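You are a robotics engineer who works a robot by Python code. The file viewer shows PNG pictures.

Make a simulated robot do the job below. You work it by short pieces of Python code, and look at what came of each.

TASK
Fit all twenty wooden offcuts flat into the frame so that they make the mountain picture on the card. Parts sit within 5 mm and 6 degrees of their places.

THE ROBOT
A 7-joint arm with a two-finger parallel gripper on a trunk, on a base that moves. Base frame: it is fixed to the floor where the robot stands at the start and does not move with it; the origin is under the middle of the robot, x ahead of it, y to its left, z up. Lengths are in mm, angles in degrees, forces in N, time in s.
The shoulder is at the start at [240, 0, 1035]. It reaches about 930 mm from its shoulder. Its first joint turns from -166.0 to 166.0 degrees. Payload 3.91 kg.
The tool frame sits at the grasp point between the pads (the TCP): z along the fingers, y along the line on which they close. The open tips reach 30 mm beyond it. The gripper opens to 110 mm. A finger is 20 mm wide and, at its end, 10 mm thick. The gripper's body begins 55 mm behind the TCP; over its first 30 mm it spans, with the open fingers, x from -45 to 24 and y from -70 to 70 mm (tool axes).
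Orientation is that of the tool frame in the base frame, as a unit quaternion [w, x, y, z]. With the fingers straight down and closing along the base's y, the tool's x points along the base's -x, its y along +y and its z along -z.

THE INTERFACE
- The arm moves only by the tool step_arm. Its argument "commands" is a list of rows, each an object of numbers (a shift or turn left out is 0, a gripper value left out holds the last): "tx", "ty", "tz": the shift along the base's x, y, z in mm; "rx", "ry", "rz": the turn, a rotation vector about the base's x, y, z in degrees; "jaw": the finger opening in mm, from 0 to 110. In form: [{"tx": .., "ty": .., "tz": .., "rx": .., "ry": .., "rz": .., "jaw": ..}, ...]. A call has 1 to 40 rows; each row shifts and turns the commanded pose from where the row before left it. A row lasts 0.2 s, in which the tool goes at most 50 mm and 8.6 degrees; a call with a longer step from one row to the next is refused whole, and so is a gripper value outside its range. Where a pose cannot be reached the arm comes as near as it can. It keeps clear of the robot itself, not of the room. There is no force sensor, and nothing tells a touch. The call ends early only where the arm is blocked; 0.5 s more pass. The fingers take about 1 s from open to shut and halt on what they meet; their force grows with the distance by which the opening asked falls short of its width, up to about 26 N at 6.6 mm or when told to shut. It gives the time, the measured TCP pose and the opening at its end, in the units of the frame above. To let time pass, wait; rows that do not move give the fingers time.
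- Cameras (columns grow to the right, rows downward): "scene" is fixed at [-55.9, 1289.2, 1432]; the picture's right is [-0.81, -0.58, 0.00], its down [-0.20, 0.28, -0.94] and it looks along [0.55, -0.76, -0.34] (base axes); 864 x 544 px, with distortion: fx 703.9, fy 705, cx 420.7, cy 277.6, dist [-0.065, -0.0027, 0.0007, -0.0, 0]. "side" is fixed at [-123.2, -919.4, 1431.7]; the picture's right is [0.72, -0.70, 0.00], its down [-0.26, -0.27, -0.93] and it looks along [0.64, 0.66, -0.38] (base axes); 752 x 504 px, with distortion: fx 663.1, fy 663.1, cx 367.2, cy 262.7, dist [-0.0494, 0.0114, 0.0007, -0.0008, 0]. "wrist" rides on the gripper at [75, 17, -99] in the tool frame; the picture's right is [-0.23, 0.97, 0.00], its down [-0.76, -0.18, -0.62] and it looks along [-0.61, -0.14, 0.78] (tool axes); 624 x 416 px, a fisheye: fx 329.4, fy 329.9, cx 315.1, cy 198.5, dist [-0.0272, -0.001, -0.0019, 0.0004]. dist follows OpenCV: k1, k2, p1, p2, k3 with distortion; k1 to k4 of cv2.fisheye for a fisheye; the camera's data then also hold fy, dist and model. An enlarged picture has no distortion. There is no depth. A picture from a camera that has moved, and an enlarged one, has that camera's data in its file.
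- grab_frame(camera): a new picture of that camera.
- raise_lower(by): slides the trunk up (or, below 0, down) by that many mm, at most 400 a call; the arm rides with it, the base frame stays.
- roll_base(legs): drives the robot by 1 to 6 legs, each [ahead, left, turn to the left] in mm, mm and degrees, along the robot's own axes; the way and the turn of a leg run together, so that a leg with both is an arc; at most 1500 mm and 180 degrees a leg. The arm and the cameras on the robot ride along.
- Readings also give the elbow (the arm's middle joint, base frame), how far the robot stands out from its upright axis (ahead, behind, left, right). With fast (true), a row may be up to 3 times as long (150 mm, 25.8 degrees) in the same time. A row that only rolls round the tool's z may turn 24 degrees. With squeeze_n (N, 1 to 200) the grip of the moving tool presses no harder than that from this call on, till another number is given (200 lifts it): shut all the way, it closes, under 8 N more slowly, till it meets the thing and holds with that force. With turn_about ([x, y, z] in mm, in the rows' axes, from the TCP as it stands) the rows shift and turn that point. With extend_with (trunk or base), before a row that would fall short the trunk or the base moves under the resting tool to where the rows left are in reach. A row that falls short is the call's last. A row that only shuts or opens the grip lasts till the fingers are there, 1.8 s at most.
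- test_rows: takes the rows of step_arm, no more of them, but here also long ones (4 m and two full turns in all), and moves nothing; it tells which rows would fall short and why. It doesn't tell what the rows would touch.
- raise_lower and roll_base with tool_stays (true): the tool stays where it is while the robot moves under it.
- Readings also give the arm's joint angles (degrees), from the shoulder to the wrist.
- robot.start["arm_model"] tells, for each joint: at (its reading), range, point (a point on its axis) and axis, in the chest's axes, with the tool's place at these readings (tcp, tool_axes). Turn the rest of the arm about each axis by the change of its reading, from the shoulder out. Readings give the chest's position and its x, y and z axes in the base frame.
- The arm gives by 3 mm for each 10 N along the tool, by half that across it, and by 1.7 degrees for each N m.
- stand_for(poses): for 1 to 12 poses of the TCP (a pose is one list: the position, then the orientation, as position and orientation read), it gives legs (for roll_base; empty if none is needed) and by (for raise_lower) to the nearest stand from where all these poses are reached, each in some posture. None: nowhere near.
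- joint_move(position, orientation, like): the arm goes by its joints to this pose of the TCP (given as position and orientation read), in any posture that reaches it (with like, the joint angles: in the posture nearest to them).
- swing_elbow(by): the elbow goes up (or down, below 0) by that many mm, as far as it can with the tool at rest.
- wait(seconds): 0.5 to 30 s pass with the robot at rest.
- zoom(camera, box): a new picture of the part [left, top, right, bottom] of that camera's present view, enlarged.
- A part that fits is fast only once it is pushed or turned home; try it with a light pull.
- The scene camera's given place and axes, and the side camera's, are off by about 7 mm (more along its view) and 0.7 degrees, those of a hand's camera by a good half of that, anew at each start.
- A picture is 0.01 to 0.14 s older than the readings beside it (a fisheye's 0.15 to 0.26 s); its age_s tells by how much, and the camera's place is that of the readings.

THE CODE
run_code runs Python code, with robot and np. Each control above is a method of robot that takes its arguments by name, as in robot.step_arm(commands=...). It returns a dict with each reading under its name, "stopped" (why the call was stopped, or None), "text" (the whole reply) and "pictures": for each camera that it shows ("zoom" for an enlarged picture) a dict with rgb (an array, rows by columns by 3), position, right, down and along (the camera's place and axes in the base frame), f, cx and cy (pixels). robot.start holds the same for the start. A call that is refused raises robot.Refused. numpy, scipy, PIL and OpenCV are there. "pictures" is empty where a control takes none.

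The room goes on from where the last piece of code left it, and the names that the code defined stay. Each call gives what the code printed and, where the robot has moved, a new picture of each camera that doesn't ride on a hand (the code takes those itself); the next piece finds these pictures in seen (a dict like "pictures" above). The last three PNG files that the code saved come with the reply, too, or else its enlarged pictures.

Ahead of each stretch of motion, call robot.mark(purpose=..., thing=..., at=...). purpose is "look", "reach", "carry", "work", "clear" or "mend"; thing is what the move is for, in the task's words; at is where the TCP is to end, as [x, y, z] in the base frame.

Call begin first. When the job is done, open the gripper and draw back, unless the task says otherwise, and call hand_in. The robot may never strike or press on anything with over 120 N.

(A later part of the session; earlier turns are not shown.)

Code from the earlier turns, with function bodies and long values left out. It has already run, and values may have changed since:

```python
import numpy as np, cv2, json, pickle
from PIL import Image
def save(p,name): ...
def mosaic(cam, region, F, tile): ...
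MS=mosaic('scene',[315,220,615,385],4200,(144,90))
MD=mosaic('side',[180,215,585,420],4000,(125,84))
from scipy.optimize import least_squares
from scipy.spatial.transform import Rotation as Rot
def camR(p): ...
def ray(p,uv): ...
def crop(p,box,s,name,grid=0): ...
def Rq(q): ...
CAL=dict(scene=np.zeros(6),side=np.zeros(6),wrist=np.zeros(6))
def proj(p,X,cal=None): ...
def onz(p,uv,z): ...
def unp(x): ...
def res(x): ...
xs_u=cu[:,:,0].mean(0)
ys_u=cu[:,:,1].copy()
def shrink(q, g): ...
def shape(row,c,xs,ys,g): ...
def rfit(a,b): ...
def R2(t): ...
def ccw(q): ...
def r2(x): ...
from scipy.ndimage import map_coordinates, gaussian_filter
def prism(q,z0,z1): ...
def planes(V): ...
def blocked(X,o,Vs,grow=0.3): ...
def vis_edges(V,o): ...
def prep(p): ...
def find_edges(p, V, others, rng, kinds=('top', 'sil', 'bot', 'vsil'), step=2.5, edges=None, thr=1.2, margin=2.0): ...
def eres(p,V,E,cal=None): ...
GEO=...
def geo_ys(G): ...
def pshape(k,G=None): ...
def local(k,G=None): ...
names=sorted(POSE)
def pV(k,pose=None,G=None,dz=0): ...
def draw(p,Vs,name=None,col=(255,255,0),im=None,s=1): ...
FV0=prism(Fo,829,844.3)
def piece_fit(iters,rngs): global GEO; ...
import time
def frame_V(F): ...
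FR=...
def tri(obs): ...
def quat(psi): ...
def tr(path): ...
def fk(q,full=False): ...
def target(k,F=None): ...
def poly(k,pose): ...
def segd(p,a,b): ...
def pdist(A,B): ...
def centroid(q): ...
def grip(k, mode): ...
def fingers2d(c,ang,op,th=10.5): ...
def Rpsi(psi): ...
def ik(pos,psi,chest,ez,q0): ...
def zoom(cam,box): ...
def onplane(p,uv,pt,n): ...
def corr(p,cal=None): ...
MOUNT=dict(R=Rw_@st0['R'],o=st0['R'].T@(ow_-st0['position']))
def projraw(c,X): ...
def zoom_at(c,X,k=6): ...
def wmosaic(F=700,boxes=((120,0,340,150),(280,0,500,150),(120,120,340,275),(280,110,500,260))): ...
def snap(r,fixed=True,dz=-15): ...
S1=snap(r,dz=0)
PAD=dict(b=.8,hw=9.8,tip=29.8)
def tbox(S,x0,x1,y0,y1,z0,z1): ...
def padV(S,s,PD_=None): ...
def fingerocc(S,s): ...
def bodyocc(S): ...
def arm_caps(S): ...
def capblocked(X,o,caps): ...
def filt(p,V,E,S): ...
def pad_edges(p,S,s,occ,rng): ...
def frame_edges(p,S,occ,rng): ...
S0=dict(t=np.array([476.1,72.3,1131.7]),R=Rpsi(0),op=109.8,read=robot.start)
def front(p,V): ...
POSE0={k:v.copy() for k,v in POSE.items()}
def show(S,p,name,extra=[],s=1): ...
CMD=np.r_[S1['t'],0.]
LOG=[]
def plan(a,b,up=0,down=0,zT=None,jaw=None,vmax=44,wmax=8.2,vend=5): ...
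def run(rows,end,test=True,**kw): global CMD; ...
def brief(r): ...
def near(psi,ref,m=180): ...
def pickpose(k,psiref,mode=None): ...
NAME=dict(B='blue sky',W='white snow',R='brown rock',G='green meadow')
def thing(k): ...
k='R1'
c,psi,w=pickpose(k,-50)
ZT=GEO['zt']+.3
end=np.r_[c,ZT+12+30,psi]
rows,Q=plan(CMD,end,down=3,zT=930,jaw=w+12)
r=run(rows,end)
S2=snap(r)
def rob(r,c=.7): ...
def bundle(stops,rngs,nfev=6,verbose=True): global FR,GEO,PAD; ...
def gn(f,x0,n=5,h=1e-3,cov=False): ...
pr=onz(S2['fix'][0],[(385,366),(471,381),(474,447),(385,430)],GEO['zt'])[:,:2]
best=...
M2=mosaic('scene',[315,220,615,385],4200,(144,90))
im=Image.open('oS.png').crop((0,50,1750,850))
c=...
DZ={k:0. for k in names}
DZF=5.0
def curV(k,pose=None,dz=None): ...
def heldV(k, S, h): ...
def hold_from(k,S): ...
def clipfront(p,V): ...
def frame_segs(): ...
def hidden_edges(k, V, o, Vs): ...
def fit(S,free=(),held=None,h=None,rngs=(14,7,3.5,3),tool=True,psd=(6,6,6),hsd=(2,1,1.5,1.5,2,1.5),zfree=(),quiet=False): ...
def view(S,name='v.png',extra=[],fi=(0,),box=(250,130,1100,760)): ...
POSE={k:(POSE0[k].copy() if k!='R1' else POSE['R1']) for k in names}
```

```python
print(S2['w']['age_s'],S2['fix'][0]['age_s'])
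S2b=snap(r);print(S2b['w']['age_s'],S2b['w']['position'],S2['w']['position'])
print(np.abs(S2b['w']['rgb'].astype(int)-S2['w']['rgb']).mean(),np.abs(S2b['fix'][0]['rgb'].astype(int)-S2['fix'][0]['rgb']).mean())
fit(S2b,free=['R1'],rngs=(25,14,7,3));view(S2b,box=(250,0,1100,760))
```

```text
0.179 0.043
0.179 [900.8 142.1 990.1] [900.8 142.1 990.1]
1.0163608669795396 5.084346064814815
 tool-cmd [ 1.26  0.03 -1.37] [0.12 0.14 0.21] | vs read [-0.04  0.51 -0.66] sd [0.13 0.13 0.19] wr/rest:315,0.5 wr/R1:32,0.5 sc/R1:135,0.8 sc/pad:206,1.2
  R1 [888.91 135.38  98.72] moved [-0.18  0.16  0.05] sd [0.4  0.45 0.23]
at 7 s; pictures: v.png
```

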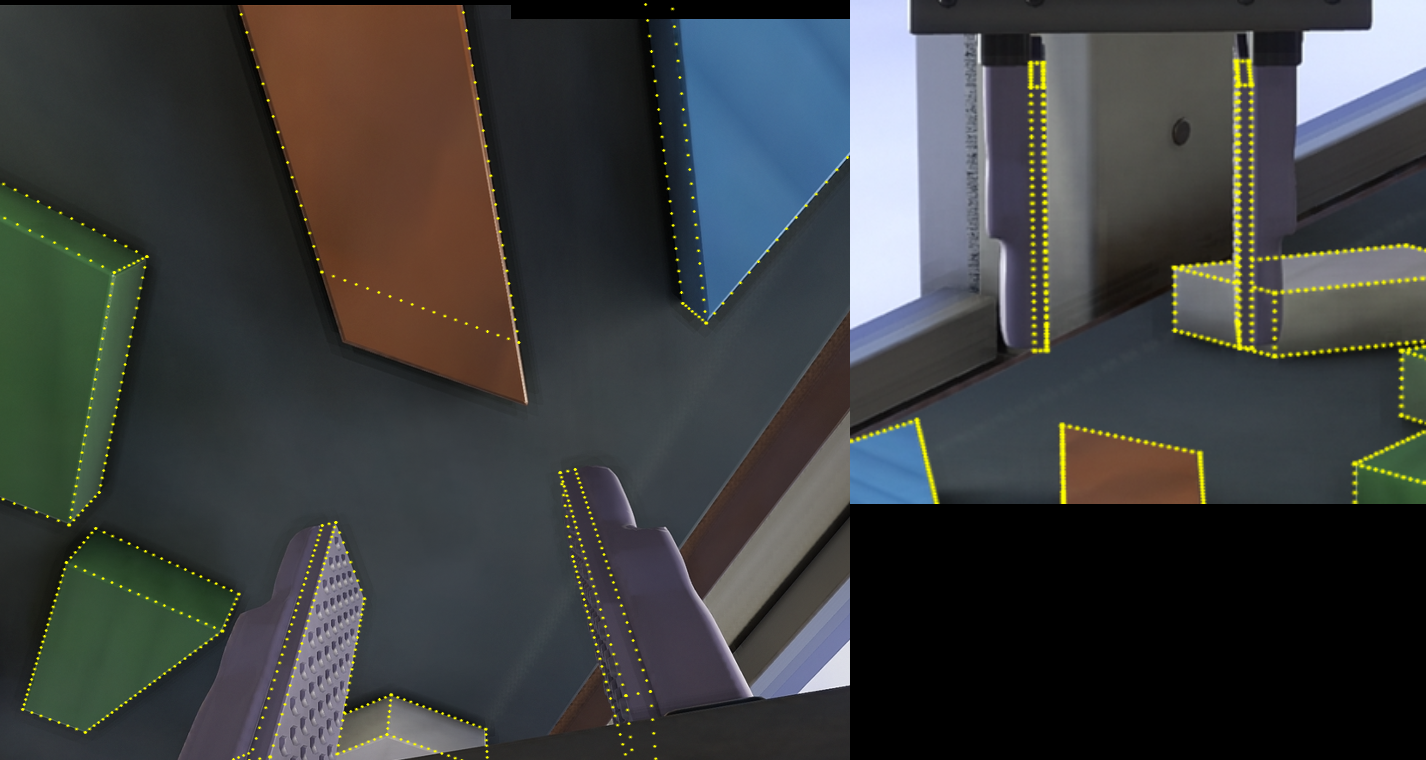

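```python
r=robot.wait(seconds=1.0);brief(r)
S2=snap(r);S2['ims']=[S2['w']]+S2['fix'];S2['on']=[k for k in names if k!='R1'];S2['frame']=False
zz=zoom_at('scene',np.r_[POSE['R1'][:2],845]);S2['fix'][0]=zz
Image.fromarray(draw(zz,[curV('R1')])).save('f0.png');save(S2['w'],'w.png')
```

```text
t 7.8 cmd [934.38  74.59 891.56 -49.96] read-cmd [ 1.42 -0.29 -0.36] [0.   0.   0.16] op 45.5 j [26.5, 108.6, -84.6, 73.7, -73.4, 100.1, -80.6] elbow [678.6, -174.7, 1022.3] chest z 905.1
at 8 s; pictures: scene, side, f0.png, w.png
```

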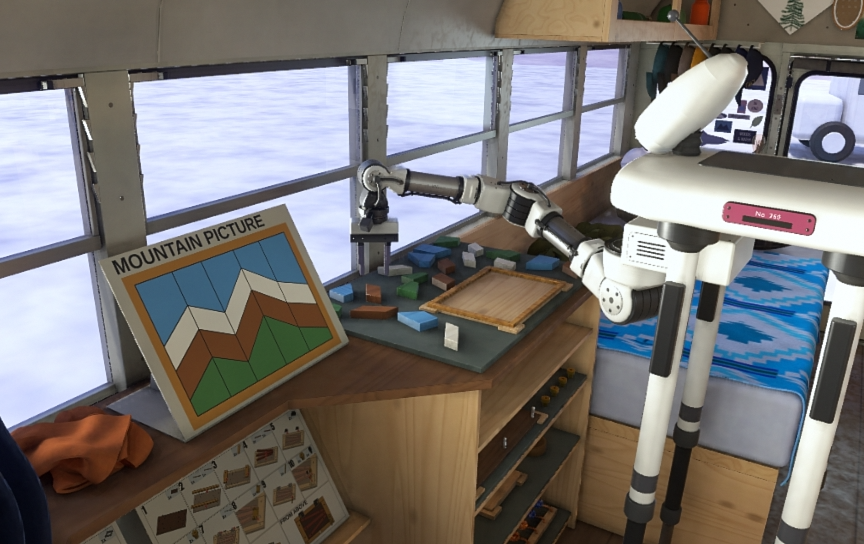

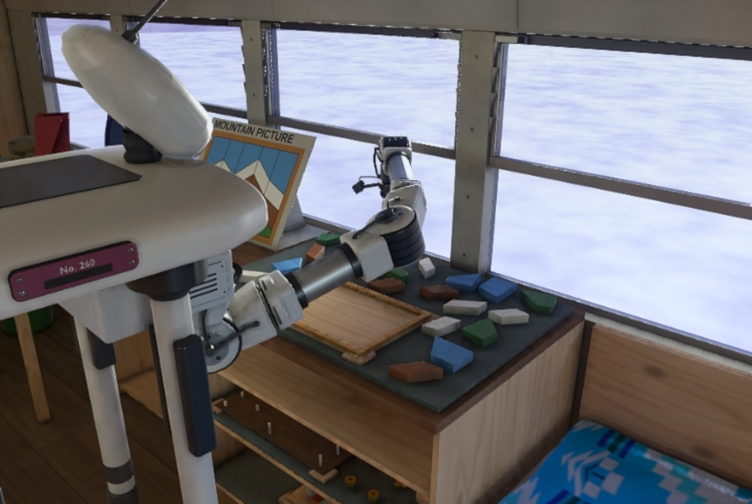

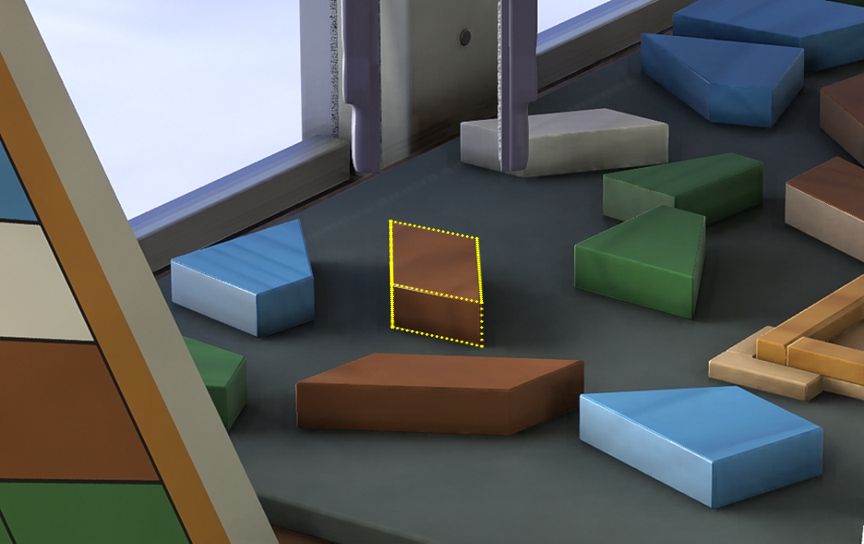

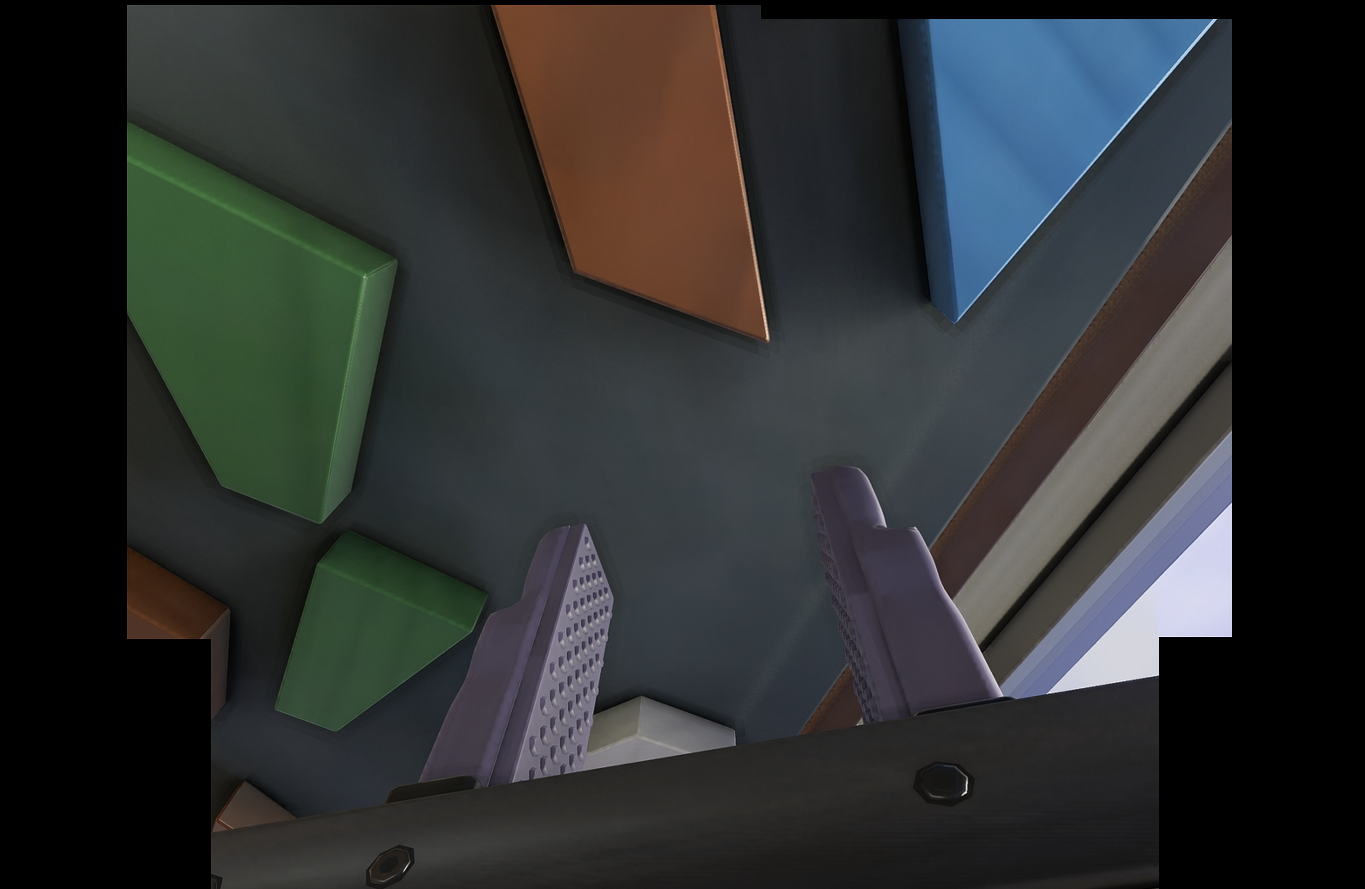

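```python
S2['fix'][0]=zoom_at('scene',S2['t']+[0,0,-15]);S2['ims']=[S2['w']]+S2['fix'];S2['occ']=[curV('R1')]
bundle([S0,S1,S2],[10,6,4,3],nfev=10)
POSE={k:(POSE0[k].copy() if k!='R1' else POSE['R1']) for k in names}
S2['fix'][0]=zz
fit(S2,free=['R1'])
def pickpose(k,psiref,mode=None):
    mode=mode or('LR' if k[0] in 'GB' else 'TB');c,a,w,ov=grip(k,mode);po=POSE[k]
    return R2(np.radians(po[2]))@c+po[:2],near(a+po[2]-90,psiref),w+.6
ZT=GEO['zt']+.3
k='R1';c,psi,w=pickpose(k,-50)
end=np.r_[c,ZT-7+30,psi]-np.r_[S2['dt'],S2['dr'][2]]
rows,Q=plan(CMD,end,down=12,zT=CMD[2]);print(Q)
robot.mark(purpose='reach',thing=thing(k),at=end[:3].tolist())
r=run(rows+[dict(tx=0)],end);brief(r)
S3=snap(r);fit(S3,free=['R1']);view(S3)
```

```text
stop 0 [-0.18 -0.34  0.24] [-0.03  0.04  0.3 ] [('wrist', 312, 0.33), ('wrist', 367, 0.35), ('scene', 148, 0.25), ('side', 130, 0.31)]
stop 1 [0.35 0.12 0.5 ] [ 0.04 -0.15  0.38] [('wrist', 587, 0.4), ('scene', 145, 0.32), ('side', 146, 0.41)]
stop 2 [-0.14  0.26 -0.65] [ 0.1  -0.05  0.13] [('wrist', 382, 0.46), ('scene', 149, 0.62), ('side', 1, 0.0)]
{'xs': array([  0.  ,  58.2 , 108.23, 168.25, 220.36, 276.2 ]), 'ridge': array([ 96.31, 132.19, 104.37, 152.2 , 114.23,  92.33]), 'tw': np.float64(34.2055152405925), 'tb': np.float64(40.0451070331972), 'H': np.float64(180.31713651011722), 'g': np.float64(0.6028830607444287), 'zt': np.float64(849.3013501647123), 'zb': np.float64(831.9454615363697)}
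{'scene': array([ 0.03, -0.32,  0.82,  6.34,  7.3 ,  1.06]), 'side': array([ 0.21, -0.02,  0.29,  6.81,  3.24,  5.92]), 'wrist': array([ 0.22,  0.29,  0.1 , -0.42,  4.27, -0.52])}
[660.63 -41.2  -85.93 278.71 183.01  12.15 845.35 836.85]
{'b': np.float64(0.9416463785999221), 'hw': np.float64(9.807965334162185), 'tip': 29.8}
[  70.59   15.85 -103.8 ]
 tool-cmd [ 1.15  0.18 -1.09] [0.13 0.15 0.24] | vs read [-0.01  0.55 -0.57] sd [0.13 0.12 0.18] wr/rest:320,0.5 wr/R1:48,0.6 sc/R1:135,0.7 sc/pad:198,1.1
  R1 [889.3  135.41  98.87] moved [0.39 0.03 0.16] sd [0.15 0.15 0.22] 
[[934.38  74.59 891.56 -49.96]
 [929.73  80.68 891.56 -49.94]
 [918.99  94.77 891.56 -49.88]
 [903.12 115.59 891.18 -49.79]
 [891.25 131.16 888.62 -49.73]
 [888.15 135.23 880.9  -49.71]
 [888.15 135.23 873.69 -49.71]]
t 9.4 cmd [888.15 135.23 873.69 -49.71] read-cmd [-1.75 -1.23 -1.19] [ 0.    0.   -0.09] op 45.5 j [24.3, 108.3, -84.6, 83.2, -72.4, 97.3, -69.2] elbow [683.4, -159.2, 1023.2] chest z 905.1
 tool-cmd [-0.21 -0.56  0.68] [ 0.04  0.07 -0.05] | vs read [0.35 1.09 2.16] sd [0.14 0.1  0.11] wr/rest:172,0.4 wr/R1:109,0.5 sc/R1:135,0.9 sc/pad:206,1.0
  R1 [889.07 135.58  98.6 ] moved [-0.23  0.17 -0.27] sd [0.14 0.13 0.17]
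at 9 s; pictures: scene, side, v.png
```

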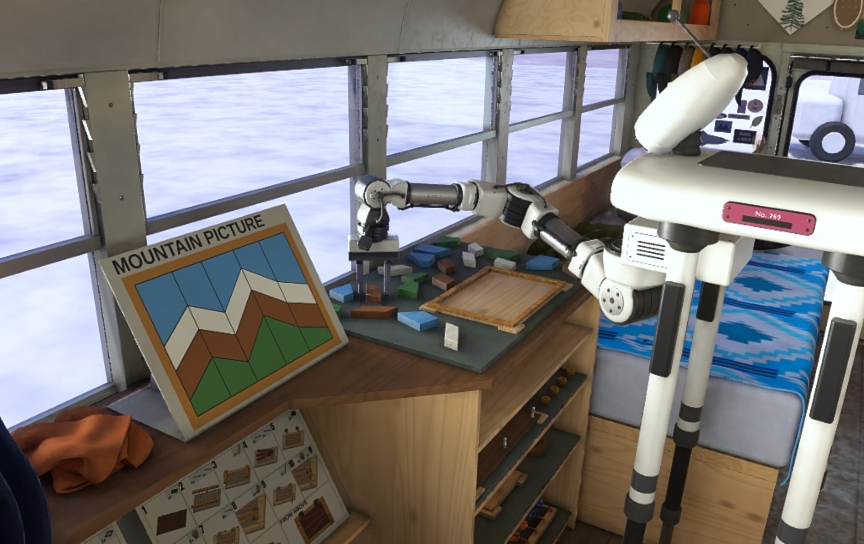

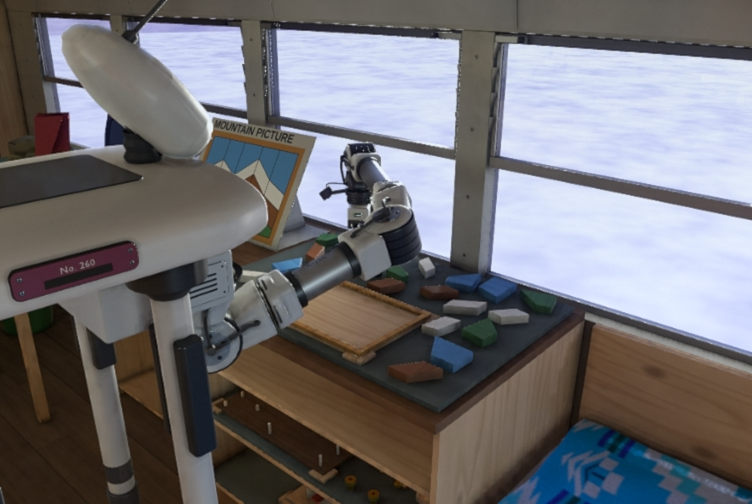

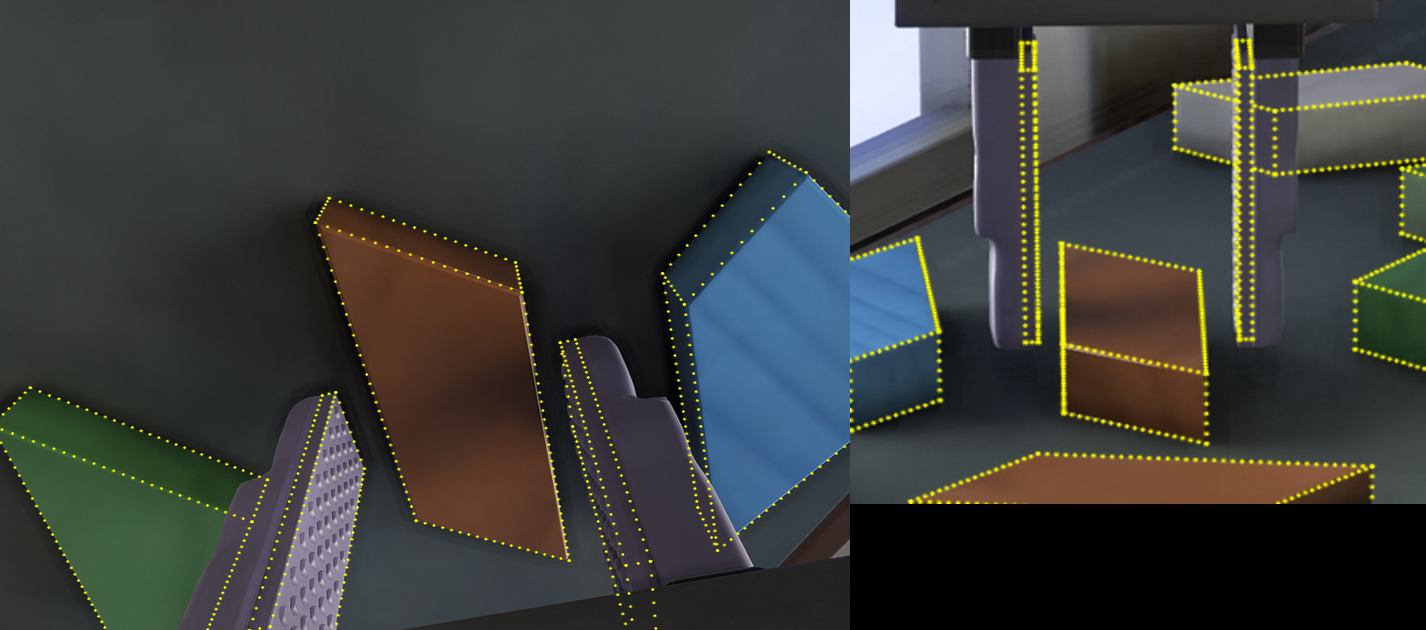

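```python
za=zoom('wrist',[250,30,320,100]);save(za,'a1.png');zb_=zoom('wrist',[385,20,455,90]);save(zb_,'a2.png')
zc_=zoom('wrist',[290,130,390,230]);save(zc_,'a3.png');print(za['f'])
```

```text
2327.8
at 9 s; pictures: a1.png, a2.png, a3.png
```

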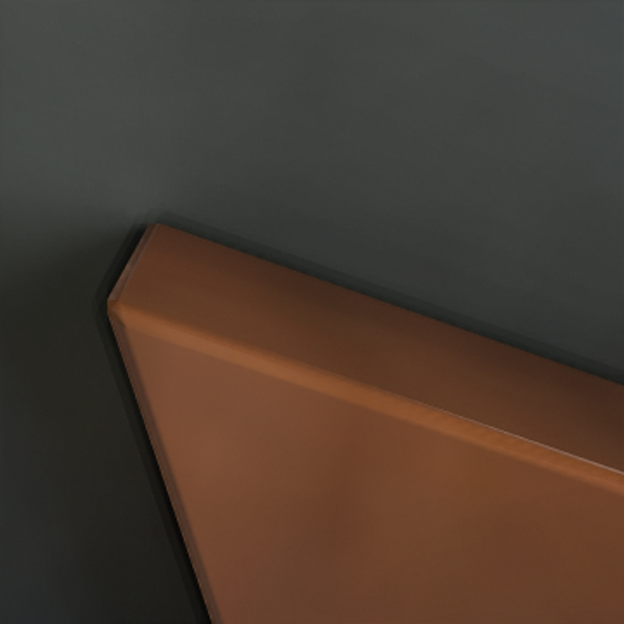

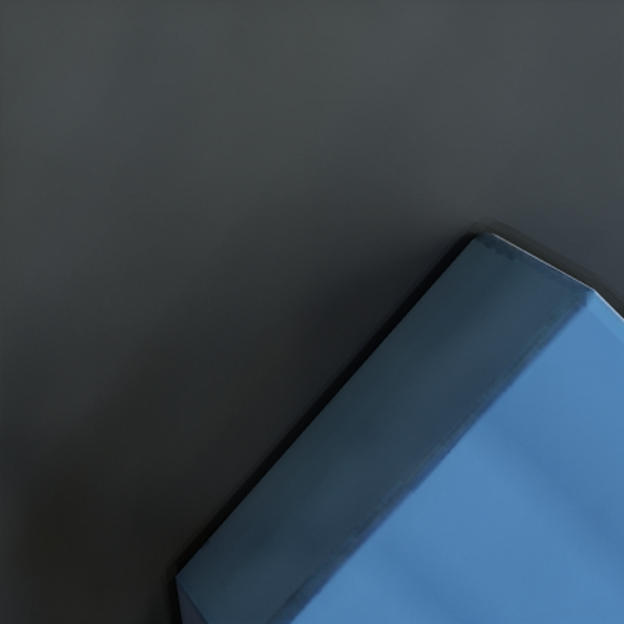

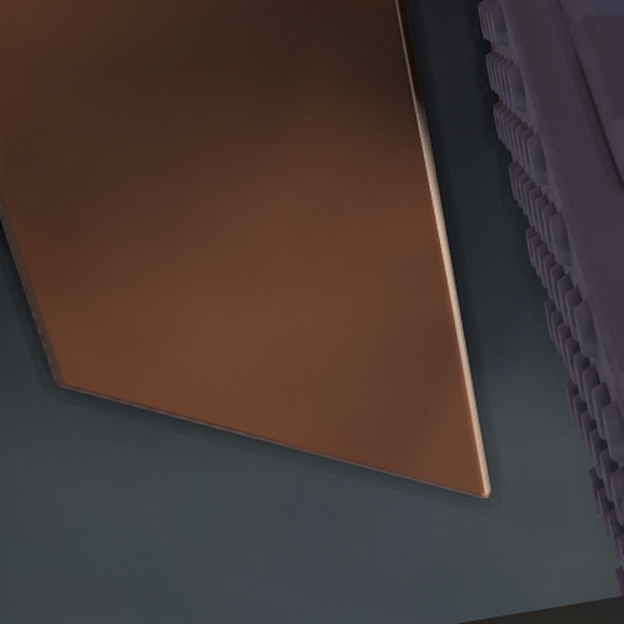

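```python
RR=np.array([1.0,1.0,0.4]) # piece, frame, pad
def edge_faces(n,i,j):
    if i<n and j<n:a=i if (i+1)%n==j else j;return 0,2+a
    if i>=n and j>=n:a=i-n if (i-n+1)%n==j-n else j-n;return 1,2+a
    a=min(i,j);return 2+(a-1)%n,2+a
def find_edges(p,V,others,rng,kinds=('top','sil','bot','vsil'),step=2.5,edges=None,thr=1.2,margin=2.5,cls=0):
    R,o=corr(p);im=prep(p);H,W=im.shape[:2];out=[];pl=planes(V);n=len(V)//2;wr=p['cam']=='wrist'
    for i,j,kd in (edges or vis_edges(V,o)):
        if kd not in kinds:continue
        if wr and kd=='vsil':continue
        L=np.linalg.norm(V[j]-V[i])
        if L<2*margin+1:continue
        fa,fb=edge_faces(n,i,j);n1,n2=pl[fa,:3],pl[fb,:3];va,vb=n1@o>pl[fa,3],n2@o>pl[fb,3];inner=va and vb
        if inner:m=(n1+n2)/np.linalg.norm(n1+n2)
        else:
            m=np.cross(V[j]-V[i],V[i]-o);m/=np.linalg.norm(m)
            if m@(n1+n2)<0:m=-m
        Wv=m-(n1+n2)/(1+n1@n2)
        t=np.linspace(margin/L,1-margin/L,max(2,int(L/step)));X=V[i]+t[:,None]*(V[j]-V[i])+RR[cls]*Wv
        ok=~blocked(X,o,others) if len(others) else np.ones(len(X),bool)
        if not ok.any():continue
        uv=proj(p,X);d=uv[-1]-uv[0]
        if np.linalg.norm(d)<6:continue
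        d/=np.linalg.norm(d);nn=np.array([-d[1],d[0]])
        ok&=(uv[:,0]>rng+6)&(uv[:,0]<W-rng-6)&(uv[:,1]>rng+6)&(uv[:,1]<H-rng-6)
        if not ok.any():continue
        t=t[ok];uv=uv[ok];ss=np.arange(-rng-1.5,rng+1.51,.5);al=np.array([-3,-1.5,0,1.5,3])
        G=uv[:,None,None,:]+ss[None,:,None,None]*nn+al[None,None,:,None]*d
        pr=np.stack([map_coordinates(im[...,c],[G[...,1],G[...,0]],order=1) for c in range(3)],-1).mean(2)
        g=np.linalg.norm(pr[:,2:]-pr[:,:-2],axis=2);sg=ss[1:-1]
        wk=(.15 if wr and cls!=2 else .4) if inner else {'bot':.7,'vsil':.4}.get(kd,1)
        for a in range(len(t)):
            ga=g[a];pk=np.where((ga[1:-1]>=ga[:-2])&(ga[1:-1]>ga[2:])&(ga[1:-1]>thr))[0]+1
            if not len(pk):continue
            b=pk[np.argmax(ga[pk]*np.exp(-.5*(sg[pk]/(rng*.8))**2))]
            off=sg[b]+.5*.5*(ga[b-1]-ga[b+1])/(ga[b-1]-2*ga[b]+ga[b+1]-1e-9)
            out.append((i,j,t[a],*(uv[a]+off*nn),*nn,min(1,ga[b]/5)*wk,['top','sil','bot','vsil','vin'].index(kd),*Wv,cls))
    return np.array(out).reshape(-1,13)
def eres(p,V,E,cal=None):
    if not len(E):return np.zeros(0)
    i=E[:,0].astype(int);j=E[:,1].astype(int);X=V[i]+E[:,2:3]*(V[j]-V[i])+RR[int(E[0,12])]*E[:,9:12]
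    return ((proj(p,X,cal)-E[:,3:5])*E[:,5:7]).sum(1)*E[:,7]
def pad_edges(p,S,s,occ,rng):
    V=padV(S,s);o=corr(p)[1];ol=S['R'].T@(o-S['t']);inner=ol[1]*s<S['op']/2
    # a grazing view shows the studs, not the pad's edge
    graz=abs(ol[1]*s-S['op']/2)<.22*abs(ol[0])
    if inner:ed=[(0,1,'sil'),(0,4,'sil'),(1,5,'sil')]
    else:ed=[(i,j,'sil') for i,j,kd in vis_edges(V,o) if (i,j) in((0,4),(1,5)) and kd=='vsil']
    if graz:ed=[]
    # the tip's lower edge on the side that faces the camera
    if p['cam']!='wrist':
        ed+=[(1,2,'sil')] if ol[0]>0 else [(3,0,'sil')]
    if not ed:return np.zeros((0,13))
    return filt(p,V,find_edges(p,V,occ+fingerocc(S,-s)+([] if p['cam']=='wrist' else bodyocc(S)),rng,edges=ed,step=1.5,cls=2,margin=.9),S)
def frame_edges(p,S,occ,rng):
    Vs=frame_V(FR);out=[];o=corr(p)[1]
    for a in range(4):
        V=Vs[a];ed=[e for e in vis_edges(V,o) if np.linalg.norm(V[e[0]]-V[e[1]])>100 and e[2]!='bot']
        out.append(filt(p,V,find_edges(p,V,[Vs[b] for b in range(4) if b!=a]+occ,rng,edges=ed,margin=6,step=5,cls=1),S))
    return out
def bundle(stops,rngs,nfev=6,verbose=True):
    global GEO,FR,PAD
    for rng in rngs:
        Vs={k:pV(k,POSE0[k]) for k in names};ob=[]
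        for p,S in [(MS,None),(MD,None)]+[(p,S) for S in stops for p in S['ims']]:
            on=names if S is None else S['on']
            occ=[] if S is None else fingerocc(S,1)+fingerocc(S,-1)+([] if p['cam']=='wrist' else bodyocc(S))+S.get('occ',[])
            if S is None or p['cam']=='wrist':
                for k in on:
                    if (k=='G2' and p is MS) or not front(p,Vs[k]):continue
                    E=filt(p,Vs[k],find_edges(p,Vs[k],[Vs[a] for a in on if a!=k and np.linalg.norm(POSE0[a][:2]-POSE0[k][:2])<160]+[FV0]+occ,rng,step=4),S)
                    if len(E):ob.append((p,k,S,E))
                if S is None or (S.get('frame',True) and all(clipfront(p,V) for V in frame_V(FR))):
                    for a,E in enumerate(frame_edges(p,S,[Vs[k] for k in on]+occ,rng)):
                        if len(E):ob.append((p,a,S,E))
            if S is not None:
                for s in(1,-1):
                    E=pad_edges(p,S,s,S.get('occ',[]),rng)
                    if len(E):ob.append((p,('pad',s),S,E))
        M0=dict(MOUNT);SS=[(S['t'].copy(),S['R'].copy()) for S in stops]
        x0=np.r_[GEO['xs'][1:],GEO['ridge'],GEO['tw'],GEO['tb'],GEO['H'],GEO['g'],GEO['zt'],GEO['zb'],CAL['scene'],CAL['side'],np.concatenate([POSE0[k] for k in names]),FR[:7],PAD['b'],PAD['hw'],np.zeros(6+6*len(stops)),RR[:2]]
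        def un(x):
            G=dict(xs=np.r_[0,x[0:5]],ridge=x[5:11],tw=x[11],tb=x[12],H=x[13],g=x[14],zt=x[15],zb=x[16]);RR[:2]=x[-2:]
            cal=dict(scene=x[17:23],side=x[23:29],wrist=CAL['wrist']);F=np.r_[x[89:96],x[95]-9];pd=dict(b=x[96],hw=x[97],tip=30.)
            MOUNT['R']=Rot.from_rotvec(np.radians(x[98:101])).as_matrix()@M0['R'];MOUNT['o']=M0['o']+x[101:104]
            for i,S in enumerate(stops):
                d=x[104+6*i:110+6*i];S['t']=SS[i][0]+d[:3];S['R']=Rot.from_rotvec(np.radians(d[3:])).as_matrix()@SS[i][1]
            return G,cal,x[29:89].reshape(-1,3),F,pd
        def f(x,parts=False):
            G,cal,po,F,pd=un(x);V={k:pV(k,po[i],G) for i,k in enumerate(names)};V.update(enumerate(frame_V(F)))
            r=[eres(p,padV(S,k[1],pd) if isinstance(k,tuple) else V[k],E,cal) for p,k,S,E in ob]
            if parts:return r
            r=[rob(np.concatenate(r),max(1.,rng/3))/2.0]
            r+=[x[17:20]/.5,x[20:23]/6,x[23:26]/.5,x[26:29]/6,[(pd['b']-.8)/.2,(pd['hw']-10)/.15],(x[-2:]-1)/.2]
            for S in stops:r+=[(S['t']-S['t0'])/.8,Rot.from_matrix(S['R']@S['R0'].T).as_rotvec(degrees=True)/.15]
            ys=geo_ys(G);r+=[(G['xs']-xs_u*G['xs'][-1])/.15,((ys-ys_u*G['H'])[1:4].ravel())/.3]
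            return np.concatenate(r)
        s=gn(f,x0,nfev)
        G,cal,po,FR,PAD=un(s);GEO=G;CAL.update(cal)
        for i,k in enumerate(names):POSE0[k]=po[i].copy()
    rr=f(s,True);print('cost',(f(s)**2).sum())
    for i,S in enumerate(stops):
        print('stop',i,S['t']-S['t0'],Rot.from_matrix(S['R']@S['R0'].T).as_rotvec(degrees=True),[(p['cam'],len(q),np.median(np.abs(q)).round(2).item()) for p in S['ims'] for q in [np.concatenate([np.zeros(1)]+[a/o[3][:,7] for a,o in zip(rr,ob) if o[0] is p])]])
    print({k:np.round(v,2) for k,v in GEO.items()},CAL,FR,PAD,MOUNT['o'],RR,sep='\n')
S3['ims']=[S3['w']]+S3['fix'];S3['on']=S2['on'];S3['occ']=[curV('R1')];S3['frame']=False
GEO['g']-=.3;GEO['zt']+=.3;GEO['zb']-=.3;FR[3:5]-=.6;FR[6]+=.3
t=time.time();bundle([S0,S1,S2,S3],[8,5,4,3],nfev=8);print(time.time()-t)
POSE={k:(POSE0[k].copy() if k!='R1' else POSE['R1']) for k in names}
fit(S3,free=['R1']);view(S3)
```

```text
cost 230.77844280995737
stop 0 [-0.05 -0.41 -0.02] [-0.01  0.08  0.24] [('wrist', 301, 0.44), ('wrist', 347, 0.37), ('scene', 147, 0.21), ('side', 128, 0.29)]
stop 1 [ 0.23 -0.13  0.16] [ 0.05 -0.13  0.32] [('wrist', 575, 0.3), ('scene', 145, 0.47), ('side', 145, 0.34)]
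stop 2 [-0.29  0.02 -1.29] [0.02 0.   0.14] [('wrist', 274, 0.15), ('scene', 1, 0.0), ('side', 1, 0.0)]
stop 3 [0.07 0.6  1.4 ] [-0.04 -0.01  0.12] [('wrist', 194, 0.21), ('scene', 1, 0.0), ('side', 1, 0.0)]
{'xs': array([  0.  ,  58.42, 108.73, 168.97, 221.23, 277.37]), 'ridge': array([ 96.74, 132.86, 104.82, 152.96, 114.8 ,  92.75]), 'tw': np.float64(34.36), 'tb': np.float64(40.26), 'H': np.float64(181.1), 'g': np.float64(0.51), 'zt': np.float64(849.22), 'zb': np.float64(831.52)}
{'scene': array([ 0.02, -0.43,  0.81,  3.97,  7.86,  2.76]), 'side': array([ 0.19, -0.03,  0.24,  6.55,  4.09,  6.54]), 'wrist': array([ 0.22,  0.29,  0.1 , -0.42,  4.27, -0.52])}
[660.3  -41.55 -85.97 279.07 182.71  12.4  845.47 836.47]
{'b': np.float64(1.0562614695974173), 'hw': np.float64(9.985255337397335), 'tip': 30.0}
[  70.84   15.87 -104.26]
[0.75 1.32 0.4 ]
16.741945266723633
 tool-cmd [-0.46 -1.04 -0.06] [ 0.    0.06 -0.06] | vs read [0.1  0.61 1.42] sd [0.17 0.11 0.12] wr/rest:163,0.1 wr/R1:97,0.3 sc/R1:137,0.5
  R1 [888.63 135.24  98.5 ] moved [-0.44 -0.34 -0.1 ] sd [0.17 0.16 0.18]
at 9 s; pictures: v.png
```

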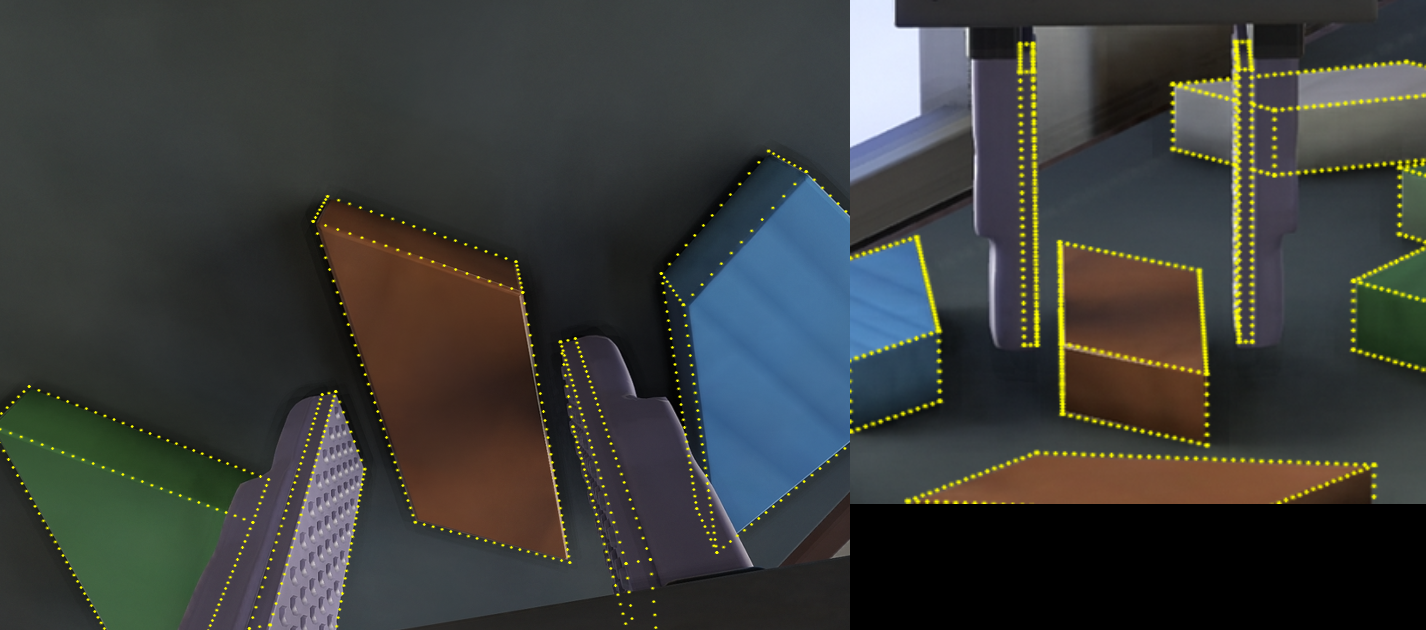

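```python
def padV(S,s,PD_=None):
    D=PD_ or PAD;y=S['op']/2+D['b'];return tbox(S,-D['hw'],D['hw'],s*y,s*(y+7.5),-38,D['tip'])
def close(k):
    r=robot.step_arm(commands=[dict(jaw=0)],squeeze_n=12)
    if r['stopped']:raise Exception(r['text'])
    return r
def center_in_hand(k,h,mode=None):
    # what closing does: the gripped sides come flush with the pads and centred
    mode=mode or('LR' if k[0] in 'GB' else 'TB');c,a,w,ov=grip(k,mode)
    n=h[0]@np.r_[np.cos(np.radians(a)),np.sin(np.radians(a)),0];n=n*np.sign(n[1]);g=h[0]@np.r_[c,0]+h[1]
    Rz=Rot.from_euler('z',np.arctan2(n[0],n[1])).as_matrix();R=Rz@h[0];g[1]=0
    return (R,g-R@np.r_[c,0])
def held_pose(S,h):
    R=S['R']@h[0];t=S['R']@h[1]+S['t'];th=np.degrees(np.arctan2(R[1,0],R[0,0]));tl=np.degrees(R[:2,2])
    return t,th,tl
def tool_for(h,tg,ztop,psiref,sym):
    # tool pose (x,y,z,psi) that puts the held piece's mid-height centre at tg
    R=Rpsi(0)@h[0];th0=np.degrees(np.arctan2(R[1,0],R[0,0]));psi=near(tg[2]-th0,psiref,180 if sym else 360)
    mid=Rpsi(psi)@(h[1]+h[0]@[0,0,-9]);return np.r_[tg[:2]-mid[:2],ztop-9-mid[2],psi]
TH=GEO['zt']-GEO['zb'];ZT=GEO['zt'];ZF=ZT+DZF
robot.mark(purpose='reach',thing=thing('R1'),at=CMD[:3].tolist())
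r=close('R1');brief(r)
S=snap(r);h=center_in_hand('R1',hold_from('R1',S3));h=fit(S,held='R1',h=h);view(S,'v0.png')
end=tool_for(h,target('R1'),ZF+TH+4,-55,True)
rows,Q=plan(CMD,end,up=22,down=3,zT=915);print(Q)
robot.mark(purpose='carry',thing=thing('R1'),at=(end[:3]-[0,0,TH+4]).tolist())
r=run(rows+[dict(tx=0)],end);brief(r)
S4=snap(r);h=fit(S4,held='R1',h=h);view(S4);print(held_pose(S4,h),target('R1'))
```

```text
t 10.5 cmd [888.15 135.23 873.69 -49.71] read-cmd [-1.35 -1.73 -1.19] [ 0.    0.   -0.09] op 32.8 j [24.3, 108.3, -84.6, 83.1, -72.4, 97.3, -69.3] elbow [683.4, -159.2, 1023.2] chest z 905.1
 tool-cmd [-0.11 -1.15 -2.35] [ 0.08  0.03 -0.04] | vs read [-0.01  1.   -0.87] sd [0.17 0.11 0.12] wr/rest:196,0.2 wr/R1:67,0.2 sc/R1:84,0.3 sc/pad:8,1.8
  in hand R1 [ 0.35  0.09 22.39] change [ 0.17  0.09 -2.02] [ 0.08 -0.23 -0.02] sd [0.26 0.15 0.28 0.71 0.45 0.31]
[[888.15 135.23 873.69 -49.71]
 [888.15 135.23 882.62 -49.71]
 [888.12 135.22 896.23 -49.71]
 [873.14 131.27 907.81 -49.97]
 [842.38 123.17 913.96 -50.5 ]
 [801.76 112.46 915.   -51.19]
 [760.44 101.57 915.   -51.9 ]
 [719.12  90.68 915.   -52.61]
 [678.17  79.89 914.78 -53.31]
 [645.88  71.38 911.65 -53.86]
 [626.18  66.19 905.73 -54.2 ]
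 [622.56  65.23 898.31 -54.26]]
t 13.2 cmd [622.56  65.23 898.31 -54.26] read-cmd [ 0.94 -2.03  0.29] [-0.1 -0.2  0. ] op 32.6 j [51.2, 109.8, -59.9, 133.6, -55.1, 96.3, -35.9] elbow [592.1, -292.5, 1041.2] chest z 905.1
 tool-cmd [ 0.91 -2.02 -0.69] [-0.04  0.02  0.11] | vs read [ 0.19  0.07 -0.82] sd [0.21 0.13 0.23] wr/R1:73,0.1 wr/rest:255,0.1 sc/R1:83,0.6 sc/pad:9,0.8 si/pad:1,0.2
  in hand R1 [ 0.08 -0.08 22.71] change [-0.27 -0.16  0.32] [-0.45  0.59  0.21] sd [0.25 0.18 0.34 0.72 0.46 0.31]
(array([623.35,  63.22, 874.92]), np.float64(93.92376918958398), array([-0.12, -0.47])) [622.44  65.53 -85.97]
at 13 s; pictures: scene, side, v0.png, v.png
```

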